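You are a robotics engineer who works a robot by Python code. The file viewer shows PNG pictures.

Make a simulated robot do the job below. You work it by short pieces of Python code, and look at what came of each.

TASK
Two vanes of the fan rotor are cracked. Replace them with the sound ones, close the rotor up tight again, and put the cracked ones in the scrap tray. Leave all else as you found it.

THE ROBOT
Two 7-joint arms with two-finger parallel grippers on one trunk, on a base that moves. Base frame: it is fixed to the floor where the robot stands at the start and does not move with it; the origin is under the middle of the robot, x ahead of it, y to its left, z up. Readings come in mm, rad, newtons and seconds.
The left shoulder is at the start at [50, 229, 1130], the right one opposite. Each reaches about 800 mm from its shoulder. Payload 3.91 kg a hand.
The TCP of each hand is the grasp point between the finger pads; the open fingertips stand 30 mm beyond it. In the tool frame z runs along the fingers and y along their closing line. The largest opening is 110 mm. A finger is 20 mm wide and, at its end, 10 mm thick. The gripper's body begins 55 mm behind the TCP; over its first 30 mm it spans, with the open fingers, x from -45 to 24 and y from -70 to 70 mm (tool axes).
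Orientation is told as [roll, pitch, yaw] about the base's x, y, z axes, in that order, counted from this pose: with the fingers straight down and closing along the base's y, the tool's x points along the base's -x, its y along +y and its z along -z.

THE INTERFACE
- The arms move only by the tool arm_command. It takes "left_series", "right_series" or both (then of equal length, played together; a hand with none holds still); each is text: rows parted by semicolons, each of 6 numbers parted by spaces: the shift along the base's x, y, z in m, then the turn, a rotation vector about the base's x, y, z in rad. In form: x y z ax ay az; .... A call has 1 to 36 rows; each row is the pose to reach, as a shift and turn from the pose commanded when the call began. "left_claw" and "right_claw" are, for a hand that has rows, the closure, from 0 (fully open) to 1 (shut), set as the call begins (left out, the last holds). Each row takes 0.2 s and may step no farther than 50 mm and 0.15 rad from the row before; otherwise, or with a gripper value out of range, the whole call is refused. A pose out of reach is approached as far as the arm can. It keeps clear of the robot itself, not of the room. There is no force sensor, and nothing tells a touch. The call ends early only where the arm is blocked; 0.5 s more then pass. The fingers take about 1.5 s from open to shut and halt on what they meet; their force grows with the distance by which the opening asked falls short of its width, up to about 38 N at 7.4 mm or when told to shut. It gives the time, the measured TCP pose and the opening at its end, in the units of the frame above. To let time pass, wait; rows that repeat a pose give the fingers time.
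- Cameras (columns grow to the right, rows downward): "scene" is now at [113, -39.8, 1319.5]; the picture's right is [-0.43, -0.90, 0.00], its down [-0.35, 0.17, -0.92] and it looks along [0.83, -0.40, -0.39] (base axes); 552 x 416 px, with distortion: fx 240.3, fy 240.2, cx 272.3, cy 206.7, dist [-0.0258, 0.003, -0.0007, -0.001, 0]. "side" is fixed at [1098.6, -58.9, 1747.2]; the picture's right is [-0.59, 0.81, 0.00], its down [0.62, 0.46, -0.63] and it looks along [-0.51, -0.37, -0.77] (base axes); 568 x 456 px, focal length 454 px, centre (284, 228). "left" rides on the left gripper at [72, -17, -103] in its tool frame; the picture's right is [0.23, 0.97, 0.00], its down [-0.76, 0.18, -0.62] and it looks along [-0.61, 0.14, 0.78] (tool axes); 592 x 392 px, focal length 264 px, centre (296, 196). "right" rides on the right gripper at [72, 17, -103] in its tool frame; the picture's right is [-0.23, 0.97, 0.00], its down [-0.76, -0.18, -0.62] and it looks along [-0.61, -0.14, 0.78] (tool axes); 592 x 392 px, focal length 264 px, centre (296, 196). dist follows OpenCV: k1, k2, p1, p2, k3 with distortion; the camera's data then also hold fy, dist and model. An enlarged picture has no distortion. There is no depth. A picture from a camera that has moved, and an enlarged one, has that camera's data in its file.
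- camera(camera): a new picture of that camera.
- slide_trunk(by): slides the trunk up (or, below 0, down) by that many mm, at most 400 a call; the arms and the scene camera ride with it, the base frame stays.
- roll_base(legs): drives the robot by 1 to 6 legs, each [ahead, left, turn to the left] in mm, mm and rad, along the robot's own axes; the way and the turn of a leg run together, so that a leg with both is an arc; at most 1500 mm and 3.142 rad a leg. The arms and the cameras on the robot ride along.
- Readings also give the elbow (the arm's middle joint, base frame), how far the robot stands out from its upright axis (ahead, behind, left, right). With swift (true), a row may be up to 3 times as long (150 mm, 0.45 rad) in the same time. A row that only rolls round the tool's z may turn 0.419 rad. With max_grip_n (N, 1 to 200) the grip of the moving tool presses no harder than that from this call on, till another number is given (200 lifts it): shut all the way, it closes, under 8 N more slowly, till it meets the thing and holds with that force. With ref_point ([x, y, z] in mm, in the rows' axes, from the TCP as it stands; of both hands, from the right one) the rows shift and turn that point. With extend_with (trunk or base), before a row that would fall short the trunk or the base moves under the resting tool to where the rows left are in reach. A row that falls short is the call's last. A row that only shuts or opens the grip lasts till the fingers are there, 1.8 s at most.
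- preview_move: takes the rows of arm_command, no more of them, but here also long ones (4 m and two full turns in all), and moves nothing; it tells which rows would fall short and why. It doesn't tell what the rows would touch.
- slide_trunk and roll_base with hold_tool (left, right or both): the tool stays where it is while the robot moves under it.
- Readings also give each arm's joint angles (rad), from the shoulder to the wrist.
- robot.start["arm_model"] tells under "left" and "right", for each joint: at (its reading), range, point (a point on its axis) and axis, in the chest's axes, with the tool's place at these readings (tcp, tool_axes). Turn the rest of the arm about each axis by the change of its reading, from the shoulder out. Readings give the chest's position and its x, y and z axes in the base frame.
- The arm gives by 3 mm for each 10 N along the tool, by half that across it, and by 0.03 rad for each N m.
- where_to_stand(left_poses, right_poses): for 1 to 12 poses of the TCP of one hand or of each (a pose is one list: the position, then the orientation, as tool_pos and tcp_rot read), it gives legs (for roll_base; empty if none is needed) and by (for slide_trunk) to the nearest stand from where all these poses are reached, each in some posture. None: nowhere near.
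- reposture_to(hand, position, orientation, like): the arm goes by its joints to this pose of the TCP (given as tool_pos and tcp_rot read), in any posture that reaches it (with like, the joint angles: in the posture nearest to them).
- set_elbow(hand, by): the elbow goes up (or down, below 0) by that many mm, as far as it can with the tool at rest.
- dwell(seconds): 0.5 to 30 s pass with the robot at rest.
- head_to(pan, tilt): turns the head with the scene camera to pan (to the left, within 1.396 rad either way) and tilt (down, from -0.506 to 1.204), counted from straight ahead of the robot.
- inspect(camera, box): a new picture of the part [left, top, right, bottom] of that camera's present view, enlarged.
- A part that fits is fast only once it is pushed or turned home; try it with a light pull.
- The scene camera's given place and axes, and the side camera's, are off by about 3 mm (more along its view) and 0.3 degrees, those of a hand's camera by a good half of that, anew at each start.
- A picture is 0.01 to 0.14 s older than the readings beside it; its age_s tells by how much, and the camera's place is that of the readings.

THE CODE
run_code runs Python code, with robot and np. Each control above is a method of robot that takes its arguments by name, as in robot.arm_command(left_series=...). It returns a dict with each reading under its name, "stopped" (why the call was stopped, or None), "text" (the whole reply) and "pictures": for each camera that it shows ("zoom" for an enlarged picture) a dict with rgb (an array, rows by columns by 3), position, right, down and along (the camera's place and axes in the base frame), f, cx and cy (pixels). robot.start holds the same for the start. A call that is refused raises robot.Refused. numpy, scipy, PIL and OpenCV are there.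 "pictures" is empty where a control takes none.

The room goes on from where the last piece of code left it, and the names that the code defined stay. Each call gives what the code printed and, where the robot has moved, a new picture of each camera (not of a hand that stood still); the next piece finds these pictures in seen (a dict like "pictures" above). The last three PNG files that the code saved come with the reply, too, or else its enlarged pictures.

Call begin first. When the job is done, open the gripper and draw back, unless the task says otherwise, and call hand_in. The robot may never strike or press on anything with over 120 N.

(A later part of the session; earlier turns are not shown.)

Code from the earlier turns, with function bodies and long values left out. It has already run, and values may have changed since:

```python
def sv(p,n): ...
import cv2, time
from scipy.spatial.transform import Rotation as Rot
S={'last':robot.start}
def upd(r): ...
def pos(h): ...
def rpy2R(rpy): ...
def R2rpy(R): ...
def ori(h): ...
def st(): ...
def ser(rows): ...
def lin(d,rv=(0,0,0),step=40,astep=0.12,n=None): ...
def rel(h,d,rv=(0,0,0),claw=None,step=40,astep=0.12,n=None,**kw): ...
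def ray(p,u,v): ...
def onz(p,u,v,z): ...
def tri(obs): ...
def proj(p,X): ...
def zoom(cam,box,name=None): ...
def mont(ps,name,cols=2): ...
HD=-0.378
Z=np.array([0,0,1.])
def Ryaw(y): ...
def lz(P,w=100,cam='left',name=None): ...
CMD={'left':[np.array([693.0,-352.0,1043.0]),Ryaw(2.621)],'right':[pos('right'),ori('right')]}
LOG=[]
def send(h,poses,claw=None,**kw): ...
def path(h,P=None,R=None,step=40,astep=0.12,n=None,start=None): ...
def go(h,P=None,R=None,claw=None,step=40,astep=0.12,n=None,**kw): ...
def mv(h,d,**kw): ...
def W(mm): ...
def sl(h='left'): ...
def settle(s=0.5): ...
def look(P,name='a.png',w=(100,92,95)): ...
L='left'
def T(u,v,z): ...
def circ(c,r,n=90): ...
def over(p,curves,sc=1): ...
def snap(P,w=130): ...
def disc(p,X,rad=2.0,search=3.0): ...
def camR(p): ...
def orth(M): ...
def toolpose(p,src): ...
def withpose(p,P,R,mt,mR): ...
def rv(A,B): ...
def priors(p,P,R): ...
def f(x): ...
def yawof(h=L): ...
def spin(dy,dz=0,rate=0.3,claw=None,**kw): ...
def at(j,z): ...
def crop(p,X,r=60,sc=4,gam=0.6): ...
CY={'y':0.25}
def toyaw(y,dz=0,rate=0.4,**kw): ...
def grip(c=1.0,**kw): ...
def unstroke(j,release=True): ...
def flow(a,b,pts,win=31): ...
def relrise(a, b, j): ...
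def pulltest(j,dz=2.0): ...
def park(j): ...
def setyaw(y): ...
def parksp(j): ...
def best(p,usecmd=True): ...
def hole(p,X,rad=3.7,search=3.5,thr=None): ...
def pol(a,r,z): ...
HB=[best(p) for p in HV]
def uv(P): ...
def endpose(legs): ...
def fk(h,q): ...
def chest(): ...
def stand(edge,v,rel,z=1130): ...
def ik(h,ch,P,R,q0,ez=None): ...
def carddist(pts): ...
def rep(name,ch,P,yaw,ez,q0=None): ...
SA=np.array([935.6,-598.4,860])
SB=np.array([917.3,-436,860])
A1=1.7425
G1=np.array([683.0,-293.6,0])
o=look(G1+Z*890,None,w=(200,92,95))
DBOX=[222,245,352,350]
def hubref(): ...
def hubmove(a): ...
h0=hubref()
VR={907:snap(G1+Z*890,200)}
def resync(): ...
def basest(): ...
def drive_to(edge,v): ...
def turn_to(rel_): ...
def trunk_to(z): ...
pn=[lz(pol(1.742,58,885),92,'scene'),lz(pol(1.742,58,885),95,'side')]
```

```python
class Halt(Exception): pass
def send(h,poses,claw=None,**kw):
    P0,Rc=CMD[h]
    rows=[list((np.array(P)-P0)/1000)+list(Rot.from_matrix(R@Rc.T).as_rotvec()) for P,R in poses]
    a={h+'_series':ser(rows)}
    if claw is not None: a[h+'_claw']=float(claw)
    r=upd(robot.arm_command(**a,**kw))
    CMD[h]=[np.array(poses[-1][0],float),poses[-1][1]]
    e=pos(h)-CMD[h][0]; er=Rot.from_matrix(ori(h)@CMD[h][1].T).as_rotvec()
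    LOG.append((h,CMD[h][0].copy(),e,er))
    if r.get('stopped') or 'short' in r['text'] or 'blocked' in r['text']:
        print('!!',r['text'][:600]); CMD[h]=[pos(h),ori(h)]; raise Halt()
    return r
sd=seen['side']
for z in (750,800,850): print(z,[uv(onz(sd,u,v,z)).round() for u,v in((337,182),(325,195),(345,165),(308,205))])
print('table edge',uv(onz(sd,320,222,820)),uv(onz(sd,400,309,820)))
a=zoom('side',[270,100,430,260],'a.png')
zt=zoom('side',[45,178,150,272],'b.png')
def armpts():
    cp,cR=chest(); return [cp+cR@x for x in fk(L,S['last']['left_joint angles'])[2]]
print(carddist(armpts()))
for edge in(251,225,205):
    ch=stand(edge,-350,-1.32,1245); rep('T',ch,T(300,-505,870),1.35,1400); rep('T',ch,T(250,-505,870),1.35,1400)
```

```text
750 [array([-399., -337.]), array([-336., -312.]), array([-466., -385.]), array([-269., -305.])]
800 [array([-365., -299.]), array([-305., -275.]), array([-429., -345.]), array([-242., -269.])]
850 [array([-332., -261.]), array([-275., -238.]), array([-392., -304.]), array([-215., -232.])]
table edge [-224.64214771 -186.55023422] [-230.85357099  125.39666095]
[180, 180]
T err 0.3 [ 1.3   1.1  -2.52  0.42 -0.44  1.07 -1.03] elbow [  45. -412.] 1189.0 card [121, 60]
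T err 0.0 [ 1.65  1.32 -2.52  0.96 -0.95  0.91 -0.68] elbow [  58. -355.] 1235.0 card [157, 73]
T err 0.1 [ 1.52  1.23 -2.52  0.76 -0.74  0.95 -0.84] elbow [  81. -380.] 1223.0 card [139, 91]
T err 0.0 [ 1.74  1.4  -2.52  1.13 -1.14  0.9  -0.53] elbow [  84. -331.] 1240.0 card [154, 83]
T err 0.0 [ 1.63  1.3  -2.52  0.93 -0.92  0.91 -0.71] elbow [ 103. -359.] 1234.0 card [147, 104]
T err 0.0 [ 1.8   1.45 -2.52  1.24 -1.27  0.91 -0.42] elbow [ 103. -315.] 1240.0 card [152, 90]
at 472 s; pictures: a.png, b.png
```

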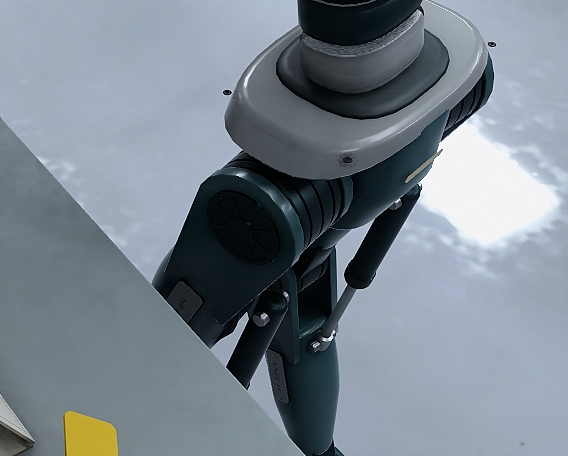

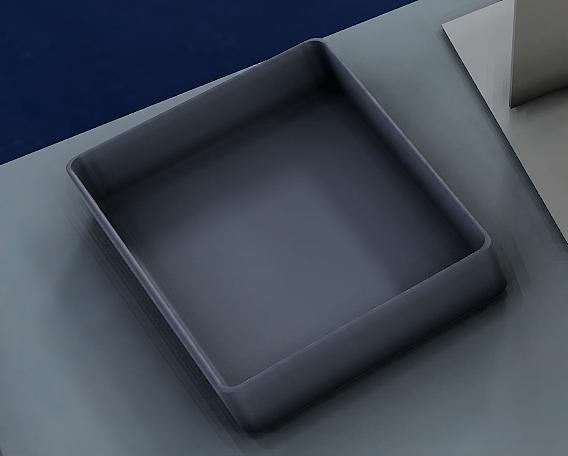

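```python
print('bottom',[uv(onz(zt,u,v,820)).round() for u,v in((250,433),(506,290))])
for z in (855,865,875): print(z,[uv(onz(zt,u,v,z)).round() for u,v in((67,163),(318,38),(492,243),(226,394))])
drive_to(209,-350)
go(L,T(270,-490,1160),1.35,step=25); sl(); print(S['last']['left_elbow'],carddist(armpts()))
upd(robot.set_elbow(hand='left',by=100)); sl(); print(S['last']['left_elbow'],carddist(armpts()))
tv=snap(T(280,-470,850),300); sv(tv,'a.png')
```

```text
bottom [array([ 337., -367.]), array([ 194., -386.])]
855 [array([ 365., -563.]), array([ 221., -584.]), array([ 191., -389.]), array([ 338., -367.])]
865 [array([ 364., -552.]), array([ 221., -572.]), array([ 192., -380.]), array([ 337., -358.])]
875 [array([ 363., -541.]), array([ 222., -561.]), array([ 193., -371.]), array([ 336., -349.])]
edge 207 v -351 rel -1.324 chest z 1245 hands [  63. -555.] 1200.0 [-854. -678.] 1302.3 [403.0, 295.0, 597.0, 554.0]
left cmd [ 763. -906. 1160.] err [-0.8  0.1 -0.7] [-4. -4.  3.] yaw 1.353 w 19.5 [1.649, 1.62, -1.311, 1.271, -1.682, 1.887, -0.454] t 475.9
[673.8, -634.5, 1257.2] [171, 171]
left cmd [ 763. -906. 1160.] err [-0.7 -0.1 -0.5] [-4. -4.  1.] yaw 1.351 w 19.5 [0.194, 1.948, -0.398, 1.271, -1.166, 1.504, -0.513] t 478.6
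[656.2, -622.3, 1358.8] [270, 270]
at 479 s; pictures: scene, right, left, side, a.png
```

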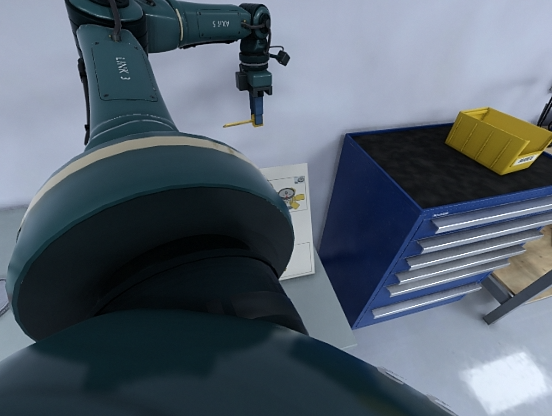

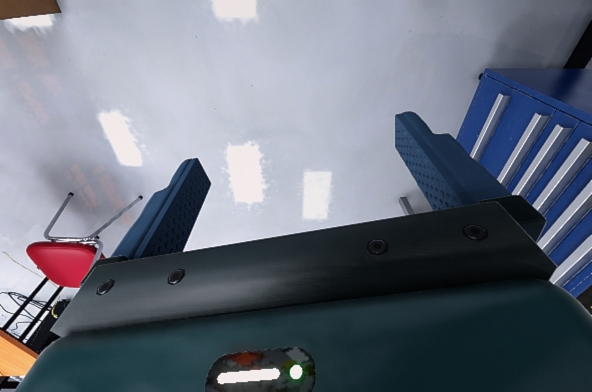

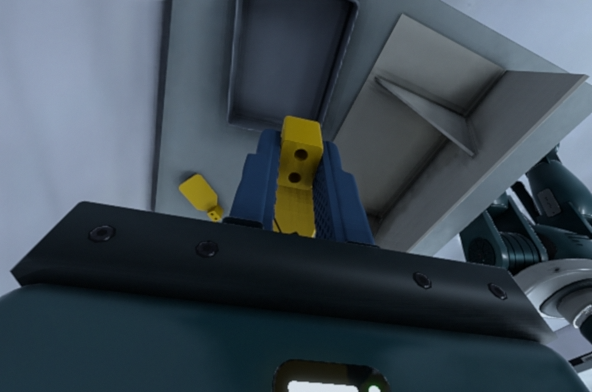

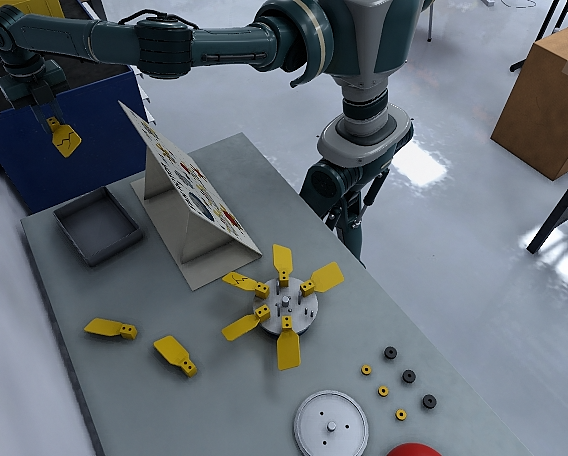

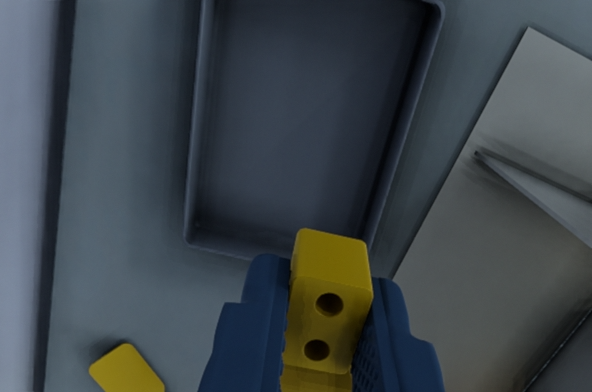

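```python
def descend(P,zs,minc=80,step=20):
    for z in zs:
        go(L,np.r_[P[:2],z],step=step); c=carddist(armpts()); print(z,'elbow',S['last']['left_elbow'][2],c,end=' | ')
        if min(c)<minc: raise Halt('clearance')
    print(); sl()
TP1=T(311,-508,0)
go(L,TP1+Z*1160,1.336)
descend(TP1,[1100,1040,990,950,920,895]); settle()
o=[lz(TP1+Z*850,350,'left'),zoom('side',[30,150,200,286])]; mont(o,'a.png')
```

```text
1100 elbow 1326.2 [237, 230] | 1040 elbow 1303.7 [216, 198] | 990 elbow 1288.9 [204, 172] | 950 elbow 1280.8 [194, 152] | 920 elbow 1281.2 [193, 140] | !! time_s: 486.7
left_tool_pos: [794.2, -937.3, 921.9]
left_tcp_rot: [-0.003, 0.0, 1.334]
left_grip_width: 19.5
left_joint angles: [-1.173, 1.981, 0.037, 0.899, -0.518, 0.906, -0.892]
left_elbow: [634.6, -746.0, 1280.8]
left hand out of reach, approached as far as the arm can: row 1 (row 1: joint 1 at its end (1 is at the shoulder); short by 11.0 mm and 0.0 rad)
right_tool_pos: [-350.8, -665.5, 1302.4]
right_tcp_rot: [0.0, 0.0, -1.701]
right_grip_width: 110.0
right_joint angles: [0.815, 2.155, -0.339, 1.923, 2.164, -1.913, 0.122]
right_elbow: [-329.4, -387.3, 1380.4]
left joints allow a turn abou
Traceback (most recent call last):
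  File "code48", line 9, in <module>
    descend(TP1,[1100,1040,990,950,920,895]); settle()
    ~~~~~~~^^^^^^^^^^^^^^^^^^^^^^^^^^^^^^^^^
  File "code48", line 4, in descend
    go(L,np.r_[P[:2],z],step=step); c=carddist(armpts()); print(z,'elbow',S['last']['left_elbow'][2],c,end=' | ')
    ~~^^^^^^^^^^^^^^^^^^^^^^^^^^^^
  File "code11", line 25, in go
    for i in range(0,len(ps),36): r=send(h,ps[i:i+36],claw,**kw)
                                    ~~~~^^^^^^^^^^^^^^^^^^^^^^^^
  File "code46", line 13, in send
    print('!!',r['text'][:600]); CMD[h]=[pos(h),ori(h)]; raise Halt()
                                                         ^^^^^^^^^^^^
Halt
at 487 s; pictures: scene, left, side
```

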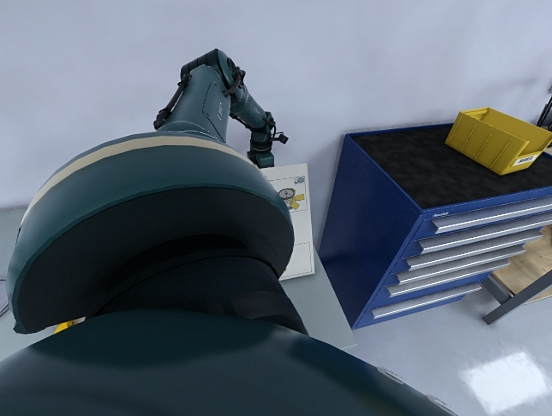

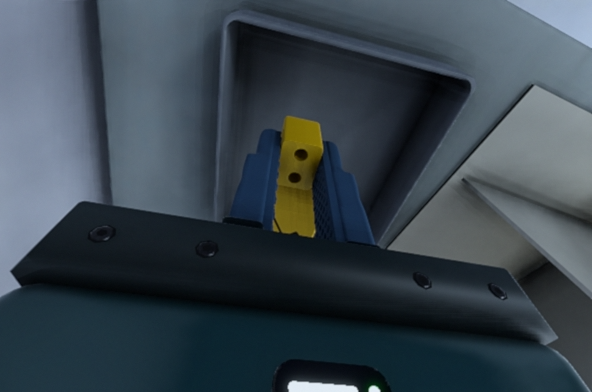

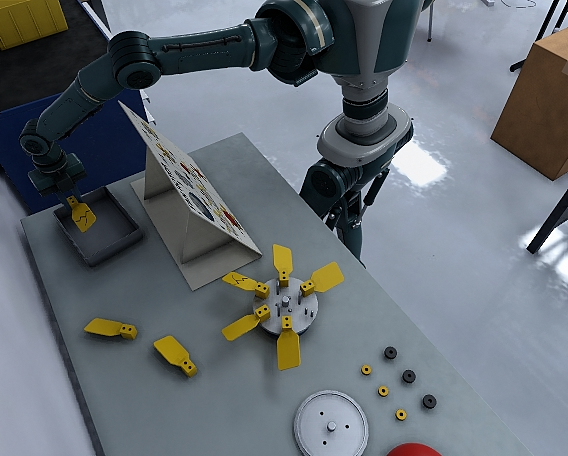

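```python
def trunk_by(d):
    r=upd(robot.slide_trunk(by=float(d))); resync(); print(uv(pos(L)).round(1),pos(L)[2],'chest',S['last']['chest position'][2],carddist(armpts()))
trunk_by(-25); a=[lz(TP1+Z*850,350,'left'),zoom('side',[30,160,160,264])]
trunk_by(-20); b=[lz(TP1+Z*850,350,'left'),zoom('side',[30,160,160,264])]
mont(a+b,'a.png')
```

```text
[ 309.  -508.4] 895.8 chest 1226.8 [171, 122]
[ 308.6 -508.4] 876.7 chest 1207.9 [153, 107]
at 490 s; pictures: scene, right, left, side, a.png
```

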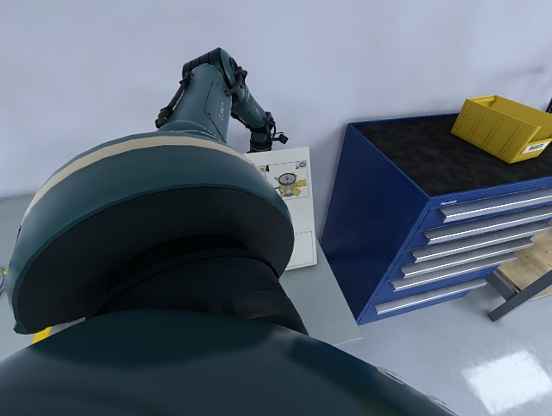

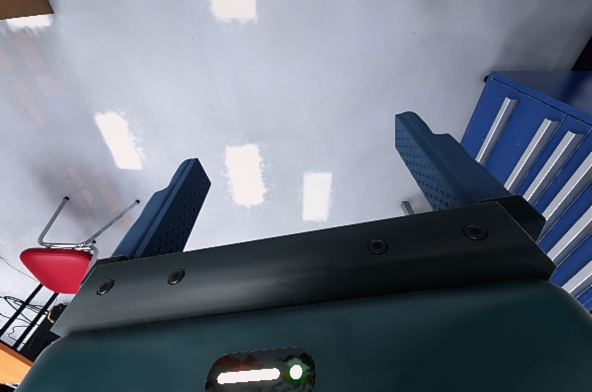

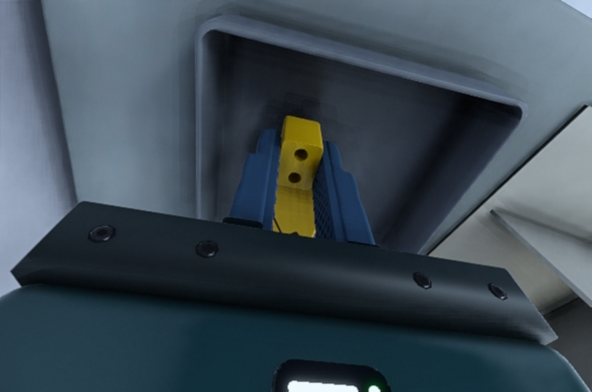

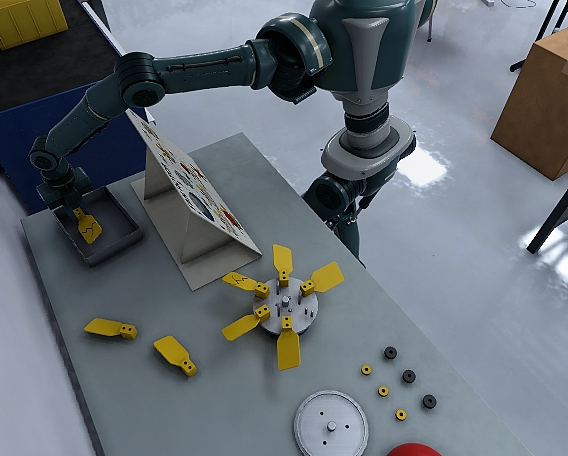

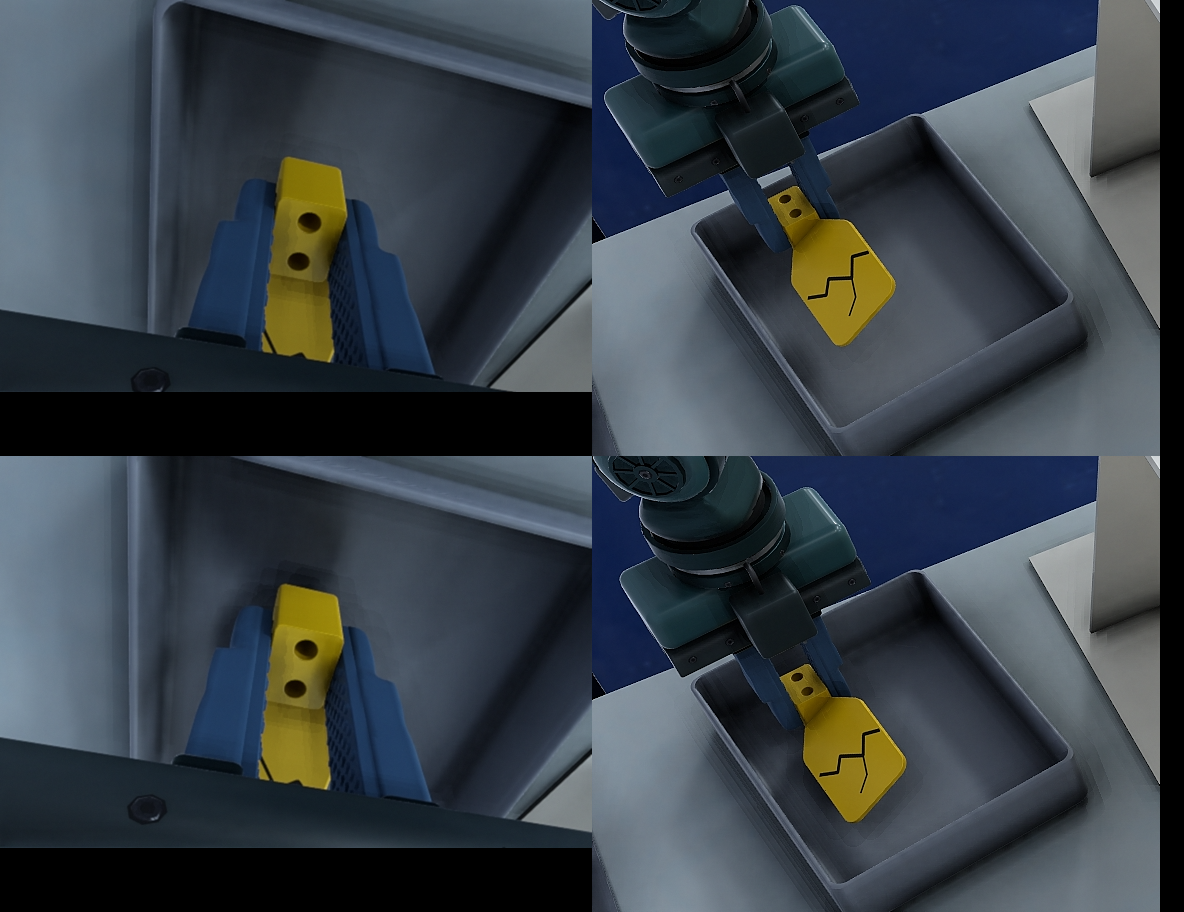

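```python
trunk_by(-12); sl()
grip(W(34)); settle(); a=[lz(TP1+Z*850,350,'left'),zoom('side',[30,160,160,264])]
trunk_by(55)
descend(CMD[L][0],[980,1060,1160])
b=[lz(TP1+Z*850,350,'left'),zoom('side',[30,160,160,264])]
mont(a+b,'a.png'); basest()
```

```text
[ 308.8 -507.9] 864.7 chest 1198.0 [142, 97]
left cmd [ 792.5 -936.9  864.7] err [0. 0. 0.] [ 0. -3. -0.] yaw 1.334 w 19.5 [-1.178, 1.993, 0.012, 0.899, -0.482, 0.897, -0.908] t 490.9
[ 309.5 -508.2] 919.6 chest 1247.8 [194, 138]
980 elbow 1315.9 [230, 177] | 1060 elbow 1368.8 [273, 232] | 1160 elbow 1405.2 [302, 297] | 
left cmd [ 793.  -937.4 1160. ] err [-1.3 -0.6 -0.7] [ 0. -3. -0.] yaw 1.334 w 34.3 [-0.375, 2.192, -0.44, 0.977, -0.576, 1.326, -0.853] t 498.5
edge 207 v -351 rel -1.324 chest z 1249 hands [ 308. -509.] 1159.3 [-854. -679.] 1298.5 [441.0, 295.0, 753.0, 556.0]
at 499 s; pictures: scene, right, left, side, a.png
```

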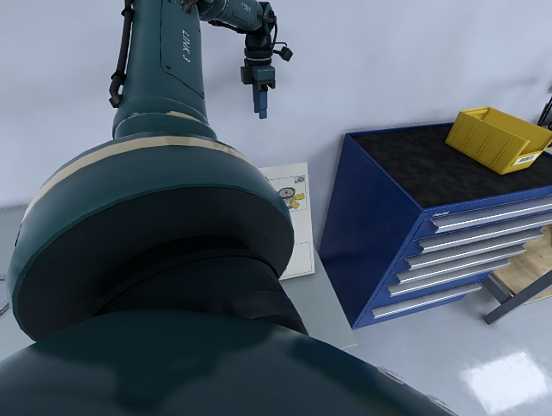

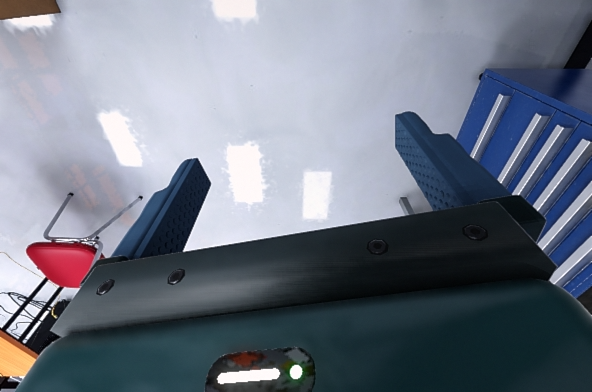

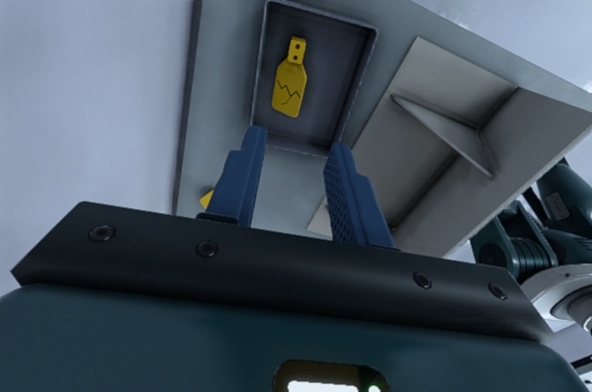

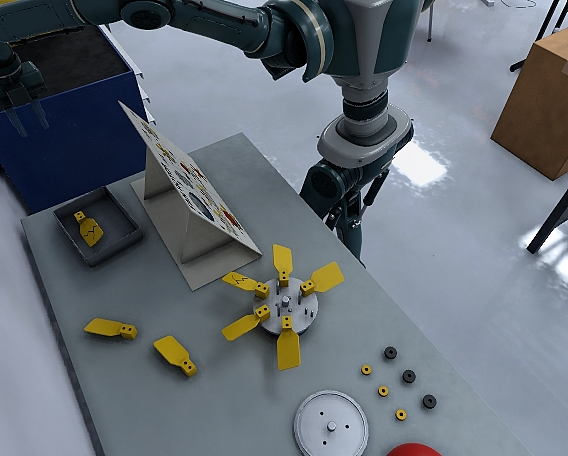

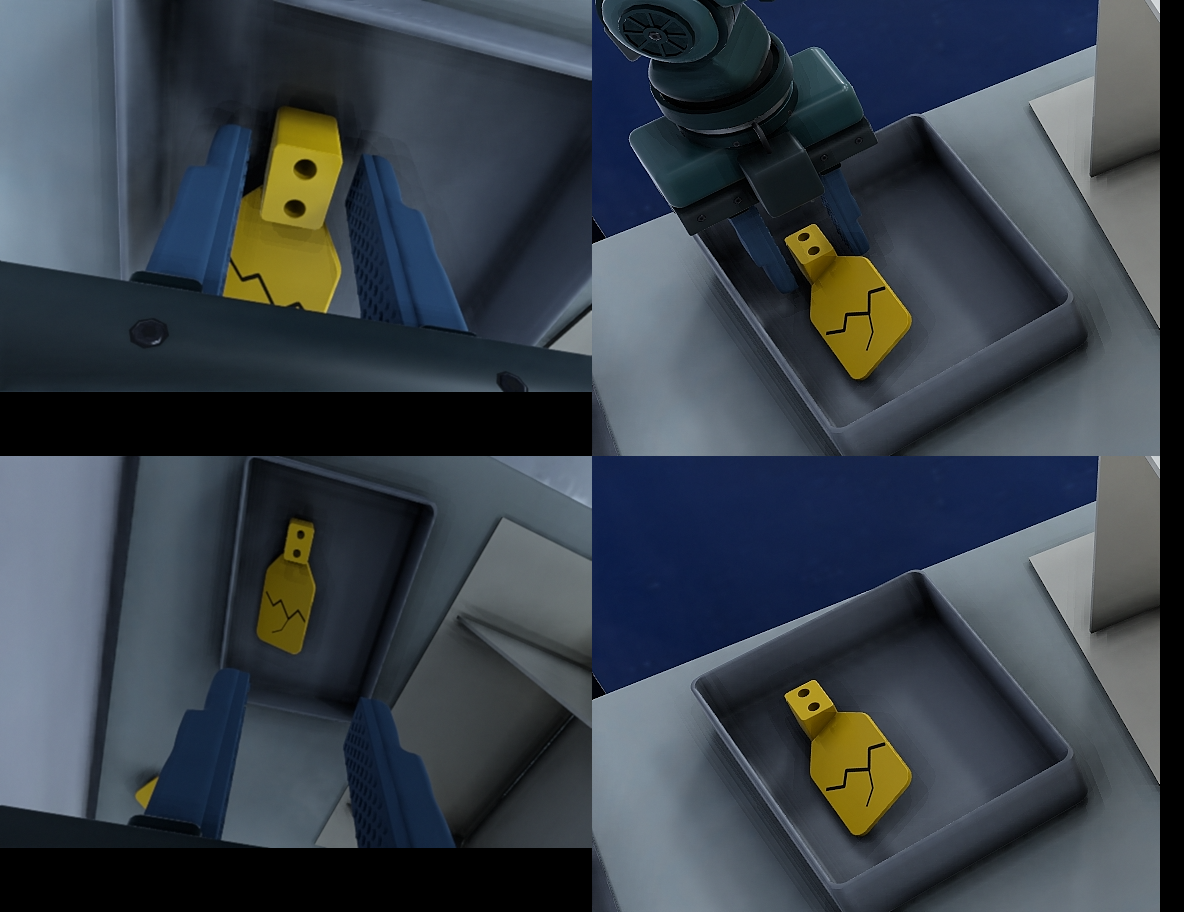

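```python
qn=np.array(S['last']['left_joint angles'])
for v in(-50,-130,-200):
  for z in (1130,1200):
    ch=stand(207,v,-1.324,z); print(v,z)
    for ez in (1200,1260):
        q0=qn.copy(); q0[6]=2.7
        rep(' A',ch,SA,-1.10,ez,q0); rep(' B',ch,SB,-1.70,ez,q0)
```

```text
-50 1130
 A err 0.0 [-0.32  1.86 -0.55  1.1  -0.81  1.    3.01] elbow [92. -9.] 1200.0 card [197, 140]
 B err 0.0 [ 1.06  2.13 -1.69  1.58 -1.27  1.03  2.49] elbow [ 25. 150.] 1200.0 card [309, 220]
 A err 0.0 [-0.79  2.14 -0.69  1.1  -0.    0.86  2.61] elbow [ 80. -96.] 1230.0 card [164, 111]
 B err 0.0 [ 0.47  2.12 -1.5   1.58 -0.83  0.75  2.29] elbow [42. 87.] 1260.0 card [293, 212]
-50 1200
 A err 0.0 [-0.91  1.64  0.19  0.99 -1.09  1.02  3.07] elbow [99.  2.] 1200.0 card [207, 146]
 B err 0.0 [ 1.5   2.08 -2.05  1.49 -1.49  1.04  2.53] elbow [ 29. 157.] 1200.0 card [325, 220]
 A err 0.0 [-1.09  2.05 -0.43  0.99 -0.01  0.79  2.61] elbow [ 93. -98.] 1247.0 card [176, 121]
 B err 0.0 [ 0.91  1.98 -1.82  1.49 -1.12  0.77  2.43] elbow [ 54. 112.] 1260.0 card [312, 217]
-130 1130
 A err 0.0 [ 0.35  1.86 -1.18  1.16 -0.89  1.01  2.91] elbow [ 80. -32.] 1200.0 card [178, 127]
 B err 0.0 [ 1.14  2.25 -1.82  1.5  -1.22  1.02  2.27] elbow [-2. 99.] 1200.0 card [276, 211]
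 A err 0.0 [-0.55  2.07 -0.95  1.16 -0.    0.83  2.46] elbow [  82. -132.] 1238.0 card [156, 106]
 B err 0.0 [ 0.6   2.17 -1.75  1.5  -0.7   0.75  2.02] elbow [27. 33.] 1260.0 card [258, 197]
-130 1200
 A err 0.0 [ 1.26  1.71 -1.94  1.06 -1.15  1.02  2.96] elbow [ 85. -22.] 1201.0 card [188, 133]
 B err 0.0 [-1.1   2.05 -1.15  1.41  1.11  0.81  0.87] elbow [  95. -167.] 1250.0 card [163, 117]
 A err 0.0 [-0.83  1.93 -0.69  1.06 -0.02  0.75  2.46] elbow [  97. -131.] 1255.0 card [172, 118]
 B err 0.0 [-0.99  2.03 -1.18  1.41  1.02  0.76  0.91] elbow [  94. -154.] 1260.0 card [173, 127]
-200 1130
 A err 0.0 [ 0.66  1.92 -1.53  1.15 -0.87  1.    2.76] elbow [ 67. -68.] 1200.0 card [157, 107]
 B err 0.0 [-0.91  2.02 -1.53  1.38  1.12  1.02  0.78] elbow [  93. -212.] 1200.0 card [113, 76]
 A err 0.0 [-0.32  2.01 -1.21  1.15 -0.    0.84  2.32] elbow [  82. -164.] 1236.0 card [149, 100]
 B err 0.0 [-0.    2.07 -1.83  1.38  0.35  0.73  1.18] elbow [  64. -119.] 1260.0 card [181, 137]
-200 1200
 A err 0.0 [ 1.41  1.83 -2.1   1.04 -1.14  1.02  2.82] elbow [ 71. -56.] 1200.0 card [166, 113]
 B err 0.0 [-1.1   1.89 -1.24  1.29  1.13  0.9   0.79] elbow [ 100. -192.] 1231.0 card [143, 101]
 A err 0.0 [-0.54  1.85 -1.    1.04 -0.01  0.76  2.33] elbow [  96. -162.] 1253.0 card [165, 113]
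 B err 0.0 [-0.54  1.86 -1.55  1.29  0.8   0.75  0.93] elbow [  94. -154.] 1260.0 card [173, 127]
at 499 s; pictures: none, as the robot has not moved
```

```python
go(L,T(250,-450,1160))
drive_to(207,-150)
go(L,T(240,-60,1160),step=35); sl(); print(S['last']['left_elbow'])
trunk_to(1180)
CY['y']=yawof(); toyaw(4.5,rate=0.25); sl(); print(S['last']['left_elbow'],carddist(armpts()))
go(L,T(237,5,1000),step=25); toyaw(4.58); b0=snap(np.r_[SB[:2],845],250); sl();print(S['last']['left_elbow'],carddist(armpts()))
sv(b0,'a.png')
```

```text
edge 214 v -148 rel -1.329 chest z 1249 hands [ 250. -250.] 1160.3 [-854. -477.] 1298.1 [371.0, 295.0, 711.0, 556.0]
left cmd [ 893.9 -495.2 1160. ] err [ 1.6  1.9 -0.3] [ 0. -3. -0.] yaw 1.334 w 34.3 [0.461, 2.463, -1.344, 1.506, -0.658, 1.154, -1.162] t 504.1
[662.5, -333.1, 1454.5]
edge 214 v -148 rel -1.329 chest z 1180 hands [239. -56.] 1091.0 [-853. -478.] 1230.6 [295.0, 295.0, 748.0, 556.0]
left cmd [ 894.5 -491.3 1091. ] err [-0.5 -2.  -0.7] [2. 6. 6.] yaw -1.777 w 34.3 [-0.297, 2.529, -1.571, 1.503, 0.339, 1.056, 1.323] t 509.1
[623.7, -498.6, 1413.4] [305, 250]
left cmd [ 915.1 -433.7 1000. ] err [ 0.6 -1.3 -1.6] [-0.  4. -5.] yaw -1.708 w 34.3 [-0.204, 2.304, -1.67, 1.491, 0.367, 0.867, 1.253] t 511.5
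[677.0, -469.4, 1371.9] [275, 219]
at 512 s; pictures: scene, right, left, side, a.png
```

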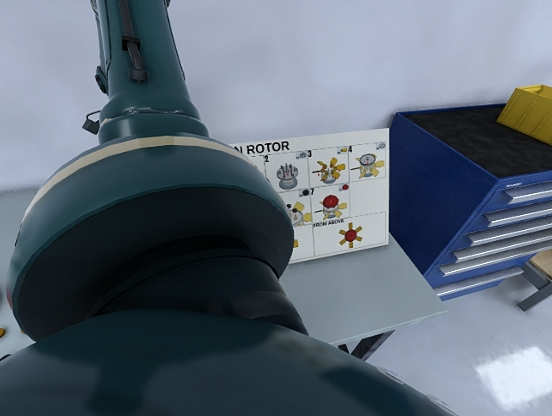

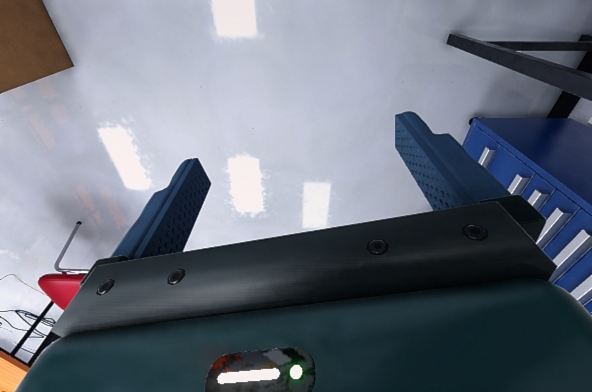

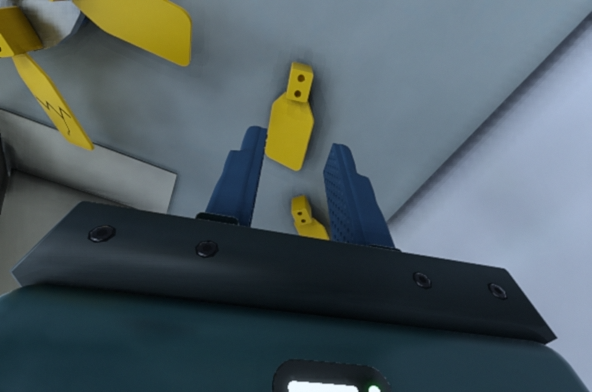

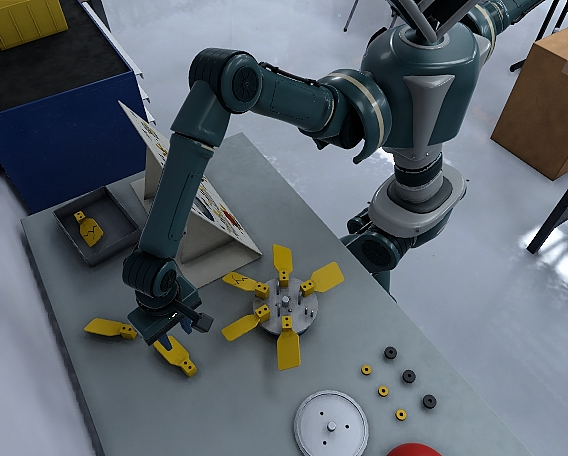

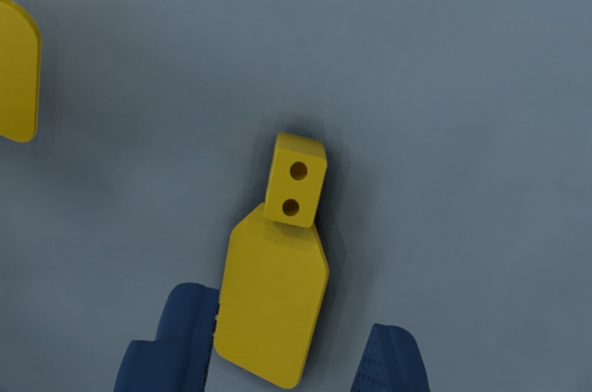

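```python
GA=np.array([934.8,-596.8,0])
go(L,GA+Z*1000,step=25); print(carddist(armpts())); toyaw(5.18,rate=0.25)
descend(GA,[960,920])
AV=[]
for y in (2.04,3.6,5.18):
    toyaw(y,rate=0.25); AV.append(snap(GA+Z*845+np.array([.45,-.89,0])*25,230)); sl(); print(carddist(armpts()))
mont(AV,'a.png',2)
```

```text
[238, 186]
960 elbow 1301.8 [214, 159] | 920 elbow 1275.9 [189, 134] | 
left cmd [ 934.8 -596.8  920. ] err [-0.4 -3.6 -3.3] [1. 7. 2.] yaw -1.101 w 34.3 [-0.864, 2.161, -1.042, 1.122, 0.504, 0.923, 2.154] t 516.6
left cmd [ 934.8 -596.8  920. ] err [ 0.1 -1.4  0.5] [-0. -6.  1.] yaw 2.041 w 34.3 [-0.185, 1.99, -1.056, 1.15, -0.379, 0.881, -0.511] t 520.1
[209, 148]
left cmd [ 934.8 -596.8  920. ] err [ 0.8 -2.1  0.8] [7. 2. 1.] yaw -2.682 w 34.3 [-0.538, 2.063, -1.011, 1.122, 0.037, 0.871, 0.82] t 522.5
[203, 145]
left cmd [ 934.8 -596.8  920. ] err [-0.6 -3.7  0. ] [-1.  0. -3.] yaw -1.106 w 34.3 [-0.841, 2.166, -1.056, 1.134, 0.497, 0.915, 2.15] t 524.8
[193, 136]
at 525 s; pictures: scene, left, side, a.png
```

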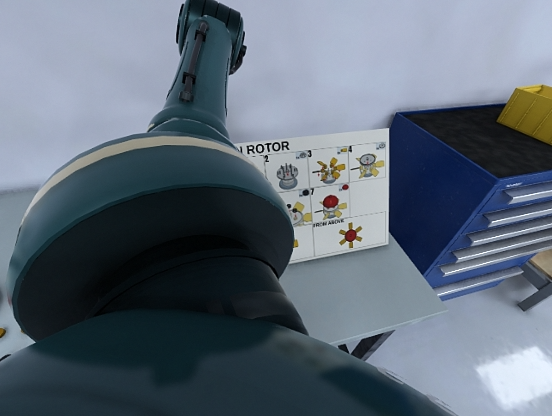

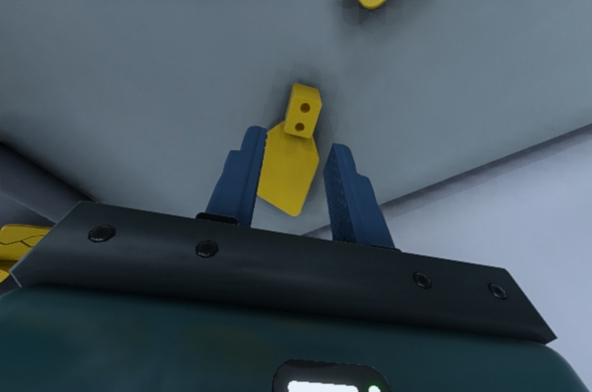

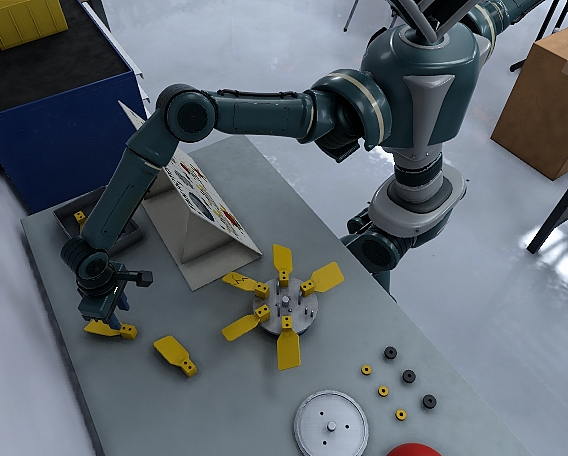

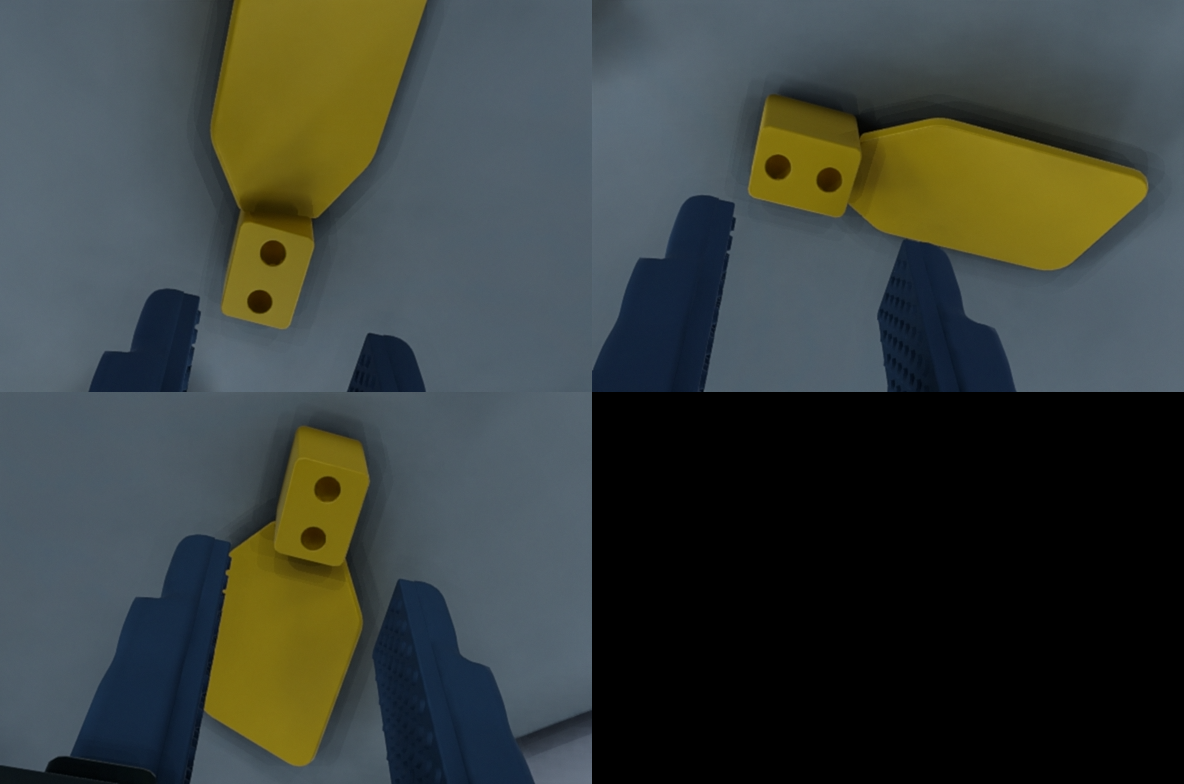

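```python
AB=[best(p,False) for p in AV]
def holes2(qs,guess):
    out=[]
    for X in guess:
        ob=[]
        for q in qs:
            h=hole(q,X,search=4.5)
            if h: ob.append((q,*h[0]))
        x,e=tri(ob); print([np.round(o[1:],1) for o in ob],x,e)
        A_=np.zeros((3,3));b_=np.zeros(3)
        for q,u,v in ob:
            o,d=ray(q,u,v);M=np.eye(3)-np.outer(d,d);A_+=M;b_+=M@o
        out.append(np.linalg.solve(A_,b_))
    d=out[1]-out[0]; print('mid',((out[0]+out[1])/2).round(2),'len %.2f yaw %.3f pitch %.3f'%(np.linalg.norm(d),np.arctan2(d[1],d[0]),np.arcsin(d[2]/np.linalg.norm(d))))
    return out
HA=holes2(AB,[[931.8,-590.7,849.5],[938,-603,849.5]])
mont([crop(q,(HA[0]+HA[1])/2-Z*8,85,4,0.8) for q in AB],'a.png',3)
mv(L,[0,0,0])
```

```text
[array([262.9, 333.5]), array([185.8, 167.2]), array([327.6,  96.9])] [ 932.3 -588.   855.7] [2.4, 3.1, 1.1]
[array([273. , 253.2]), array([237.3, 180.1]), array([313.3, 146.2])] [ 939.5 -603.1  847.6] [0.9, 0.7, 0.4]
mid [ 935.9  -595.57  851.66] len 18.53 yaw -1.124 pitch -0.450
at 525 s; pictures: scene, side
```

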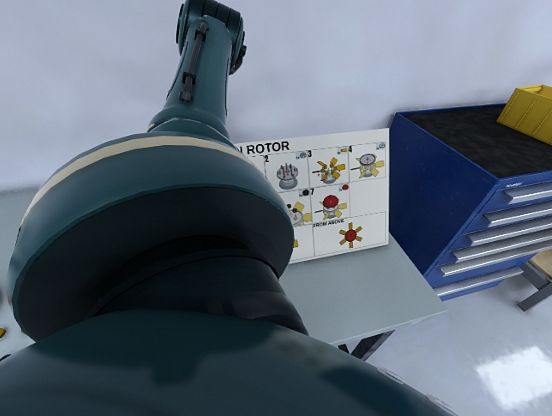

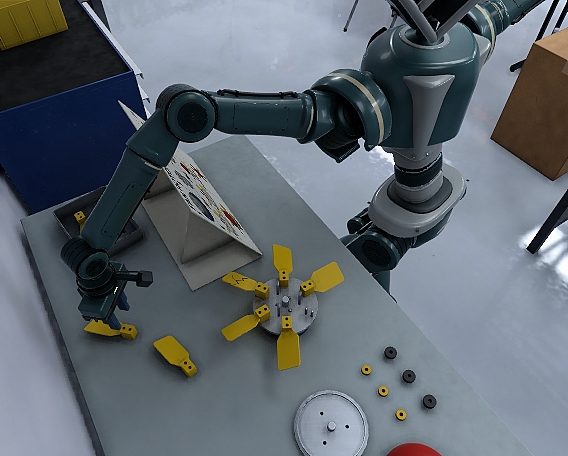

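```python
def holes2(qs,guess,search=2.5):
    out=[]
    for X in guess:
        ob=[]
        for q in qs:
            h=hole(q,X,search=search)
            if h: ob.append((q,*h[0]))
        x,e=tri(ob); print([np.round(o[1:],1) for o in ob],x,e)
        A_=np.zeros((3,3));b_=np.zeros(3)
        for q,u,v in ob:
            o,d=ray(q,u,v);M=np.eye(3)-np.outer(d,d);A_+=M;b_+=M@o
        out.append(np.linalg.solve(A_,b_))
    d=out[1]-out[0]; print('mid',((out[0]+out[1])/2).round(2),'len %.2f yaw %.3f pitch %.3f'%(np.linalg.norm(d),np.arctan2(d[1],d[0]),np.arcsin(d[2]/np.linalg.norm(d))))
    return out
HA=holes2(AB,[[933.2,-590.6,848],[939.5,-603,847.6]])
def blockcurves(mid,R,Lh=14,Wh=10,H=30):
    c=[]
    for z in(0,-H): c.append(np.array([mid+R@[x,y,z] for x,y in((-Lh,-Wh),(Lh,-Wh),(Lh,Wh),(-Lh,Wh),(-Lh,-Wh))]))
    for x,y in((-Lh,-Wh),(Lh,-Wh),(Lh,Wh),(-Lh,Wh)): c.append(np.array([mid+R@[x,y,0],mid+R@[x,y,-H]]))
    for x in(-7,7): c.append(mid+(circ([x,0,0],3.9,30))@R.T)
    return c
def ovcrop(q,curves,X,r=85,sc=4,gam=0.8):
    im=crop(q,X,r,sc,gam); c=proj(q,X)
    for cu in curves:
        pp=(proj(q,cu)-c+r)*sc
        cv2.polylines(im,[np.round(pp*16).astype(np.int32)],False,(0,0,255),1,cv2.LINE_AA,4)
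    return im
mid=(HA[0]+HA[1])/2; d=HA[1]-HA[0]; Rb=Rot.from_euler('z',np.arctan2(d[1],d[0])).as_matrix()
ims=[ovcrop(q,blockcurves(mid,Rb),mid-Z*8) for q in AB]
m1=np.array([683.0,-293.6,895.4]); R1=Rot.from_euler('z',A1).as_matrix()
ims+=[ovcrop(q,blockcurves(m1,R1),m1-Z*8,r,340/r) for q,r in((HB[0],85),(HB[2],85),(best(VR[907]),136))]
mont(ims,'m.png',3)
```

```text
[array([259.7, 301.9]), array([185.8, 167.2]), array([327.6,  96.9])] [ 933.5 -590.2  847.7] [0.8, 0.7, 0.4]
[array([273. , 253.2]), array([237.3, 180.1]), array([313.3, 146.2])] [ 939.5 -603.1  847.6] [0.9, 0.7, 0.4]
mid [ 936.51 -596.67  847.68] len 14.18 yaw -1.134 pitch -0.005
at 525 s; pictures: none, as the robot has not moved
```

View /workdir/runs/start0/m.png

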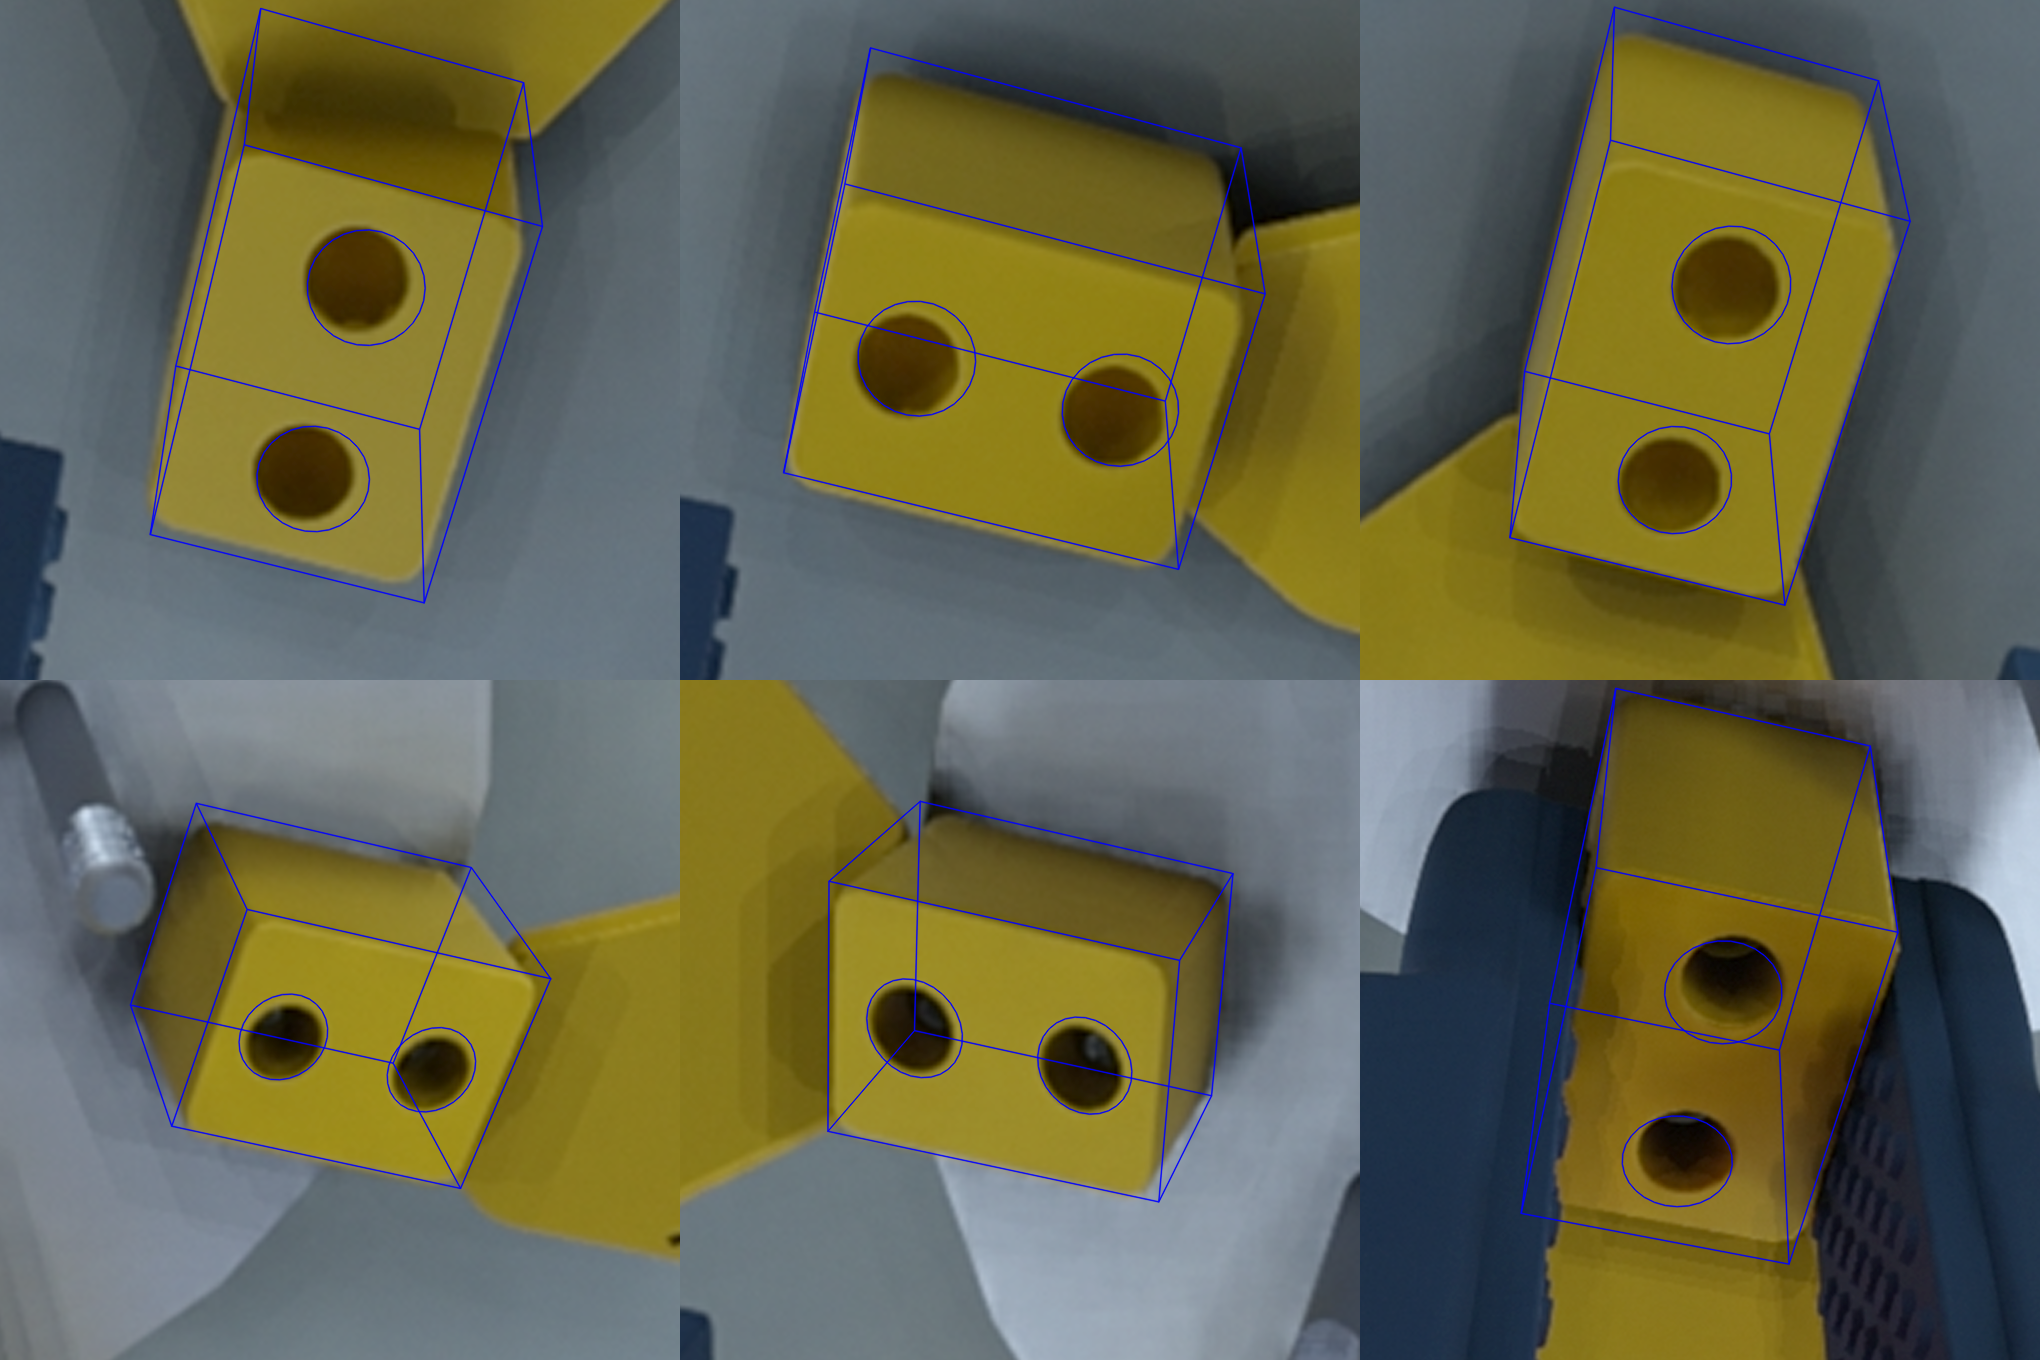

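```python
def blockmid(q,mid,yaw,ztop,search=3.0):
    dv=np.array([np.cos(yaw),np.sin(yaw),0]); m=np.r_[mid[:2],ztop]
    hs=[hole(q,m+s_*7*dv,search=search) for s_ in(-1,1)]
    X=[onz(q,*h[0],ztop) for h in hs]; d=X[1]-X[0]
    return (X[0]+X[1])/2,np.arctan2(d[1],d[0]),np.linalg.norm(d)
def centre_block(mid,yaw,ztop):
    p=snap(np.r_[mid[:2],ztop],130); q=best(p,False); m,y,l=blockmid(q,mid,yaw,ztop)
    P,R=q['tool']; ax=P+R[:,2]*(P[2]-(ztop-9))
    print('mid',m.round(2),'yaw %.3f len %.2f'%(y,l),'tool',P.round(1),'offset',(m-ax)[:2].round(2),'tool yaw %.3f'%R2rpy(R)[2])
    return p,(m-ax)*[1,1,0],P
go(L,[936.5,-594.5,890],-1.128,step=10); CY['y']=-1.128+2*np.pi
p,off,P=centre_block([936.5,-596.7],-1.13,849.3)
go(L,CMD[L][0]+off+Z*(872-890),step=6); p,off,P=centre_block([936.5,-596.7],-1.13,849.3); sl()
go(L,CMD[L][0]+off+Z*(860.5-P[2]),step=4); p,off,P=centre_block([936.5,-596.7],-1.13,849.3); sl(); print(carddist(armpts()))
mont([p,lz(GA+Z*850,95,'side')],'a.png')
```

```text
mid [ 935.41 -595.02  849.3 ] yaw -1.138 len 13.87 tool [ 937.1 -597.9  889.6] offset [-1.55  2.97] tool yaw -1.127
mid [ 936.28 -595.1   849.3 ] yaw -1.138 len 13.95 tool [ 935.4 -592.6  872. ] offset [ 0.93 -2.51] tool yaw -1.126
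left cmd [ 935.  -591.5  872. ] err [ 0.5 -1.4  0.4] [-1.  3.  2.] yaw -1.126 w 34.3 [-0.857, 2.042, -0.911, 1.093, 0.339, 0.82, 2.201] t 528.3
mid [ 936.08 -595.29  849.3 ] yaw -1.138 len 13.94 tool [ 937.5 -595.7  860.7] offset [-1.42  0.47] tool yaw -1.126
left cmd [ 935.9 -594.   860.5] err [ 1.4 -1.2  0.2] [-1.  3.  4.] yaw -1.124 w 34.3 [-0.89, 2.0, -0.838, 1.049, 0.274, 0.813, 2.243] t 529.7
[156, 104]
at 530 s; pictures: scene, left, side, a.png
```

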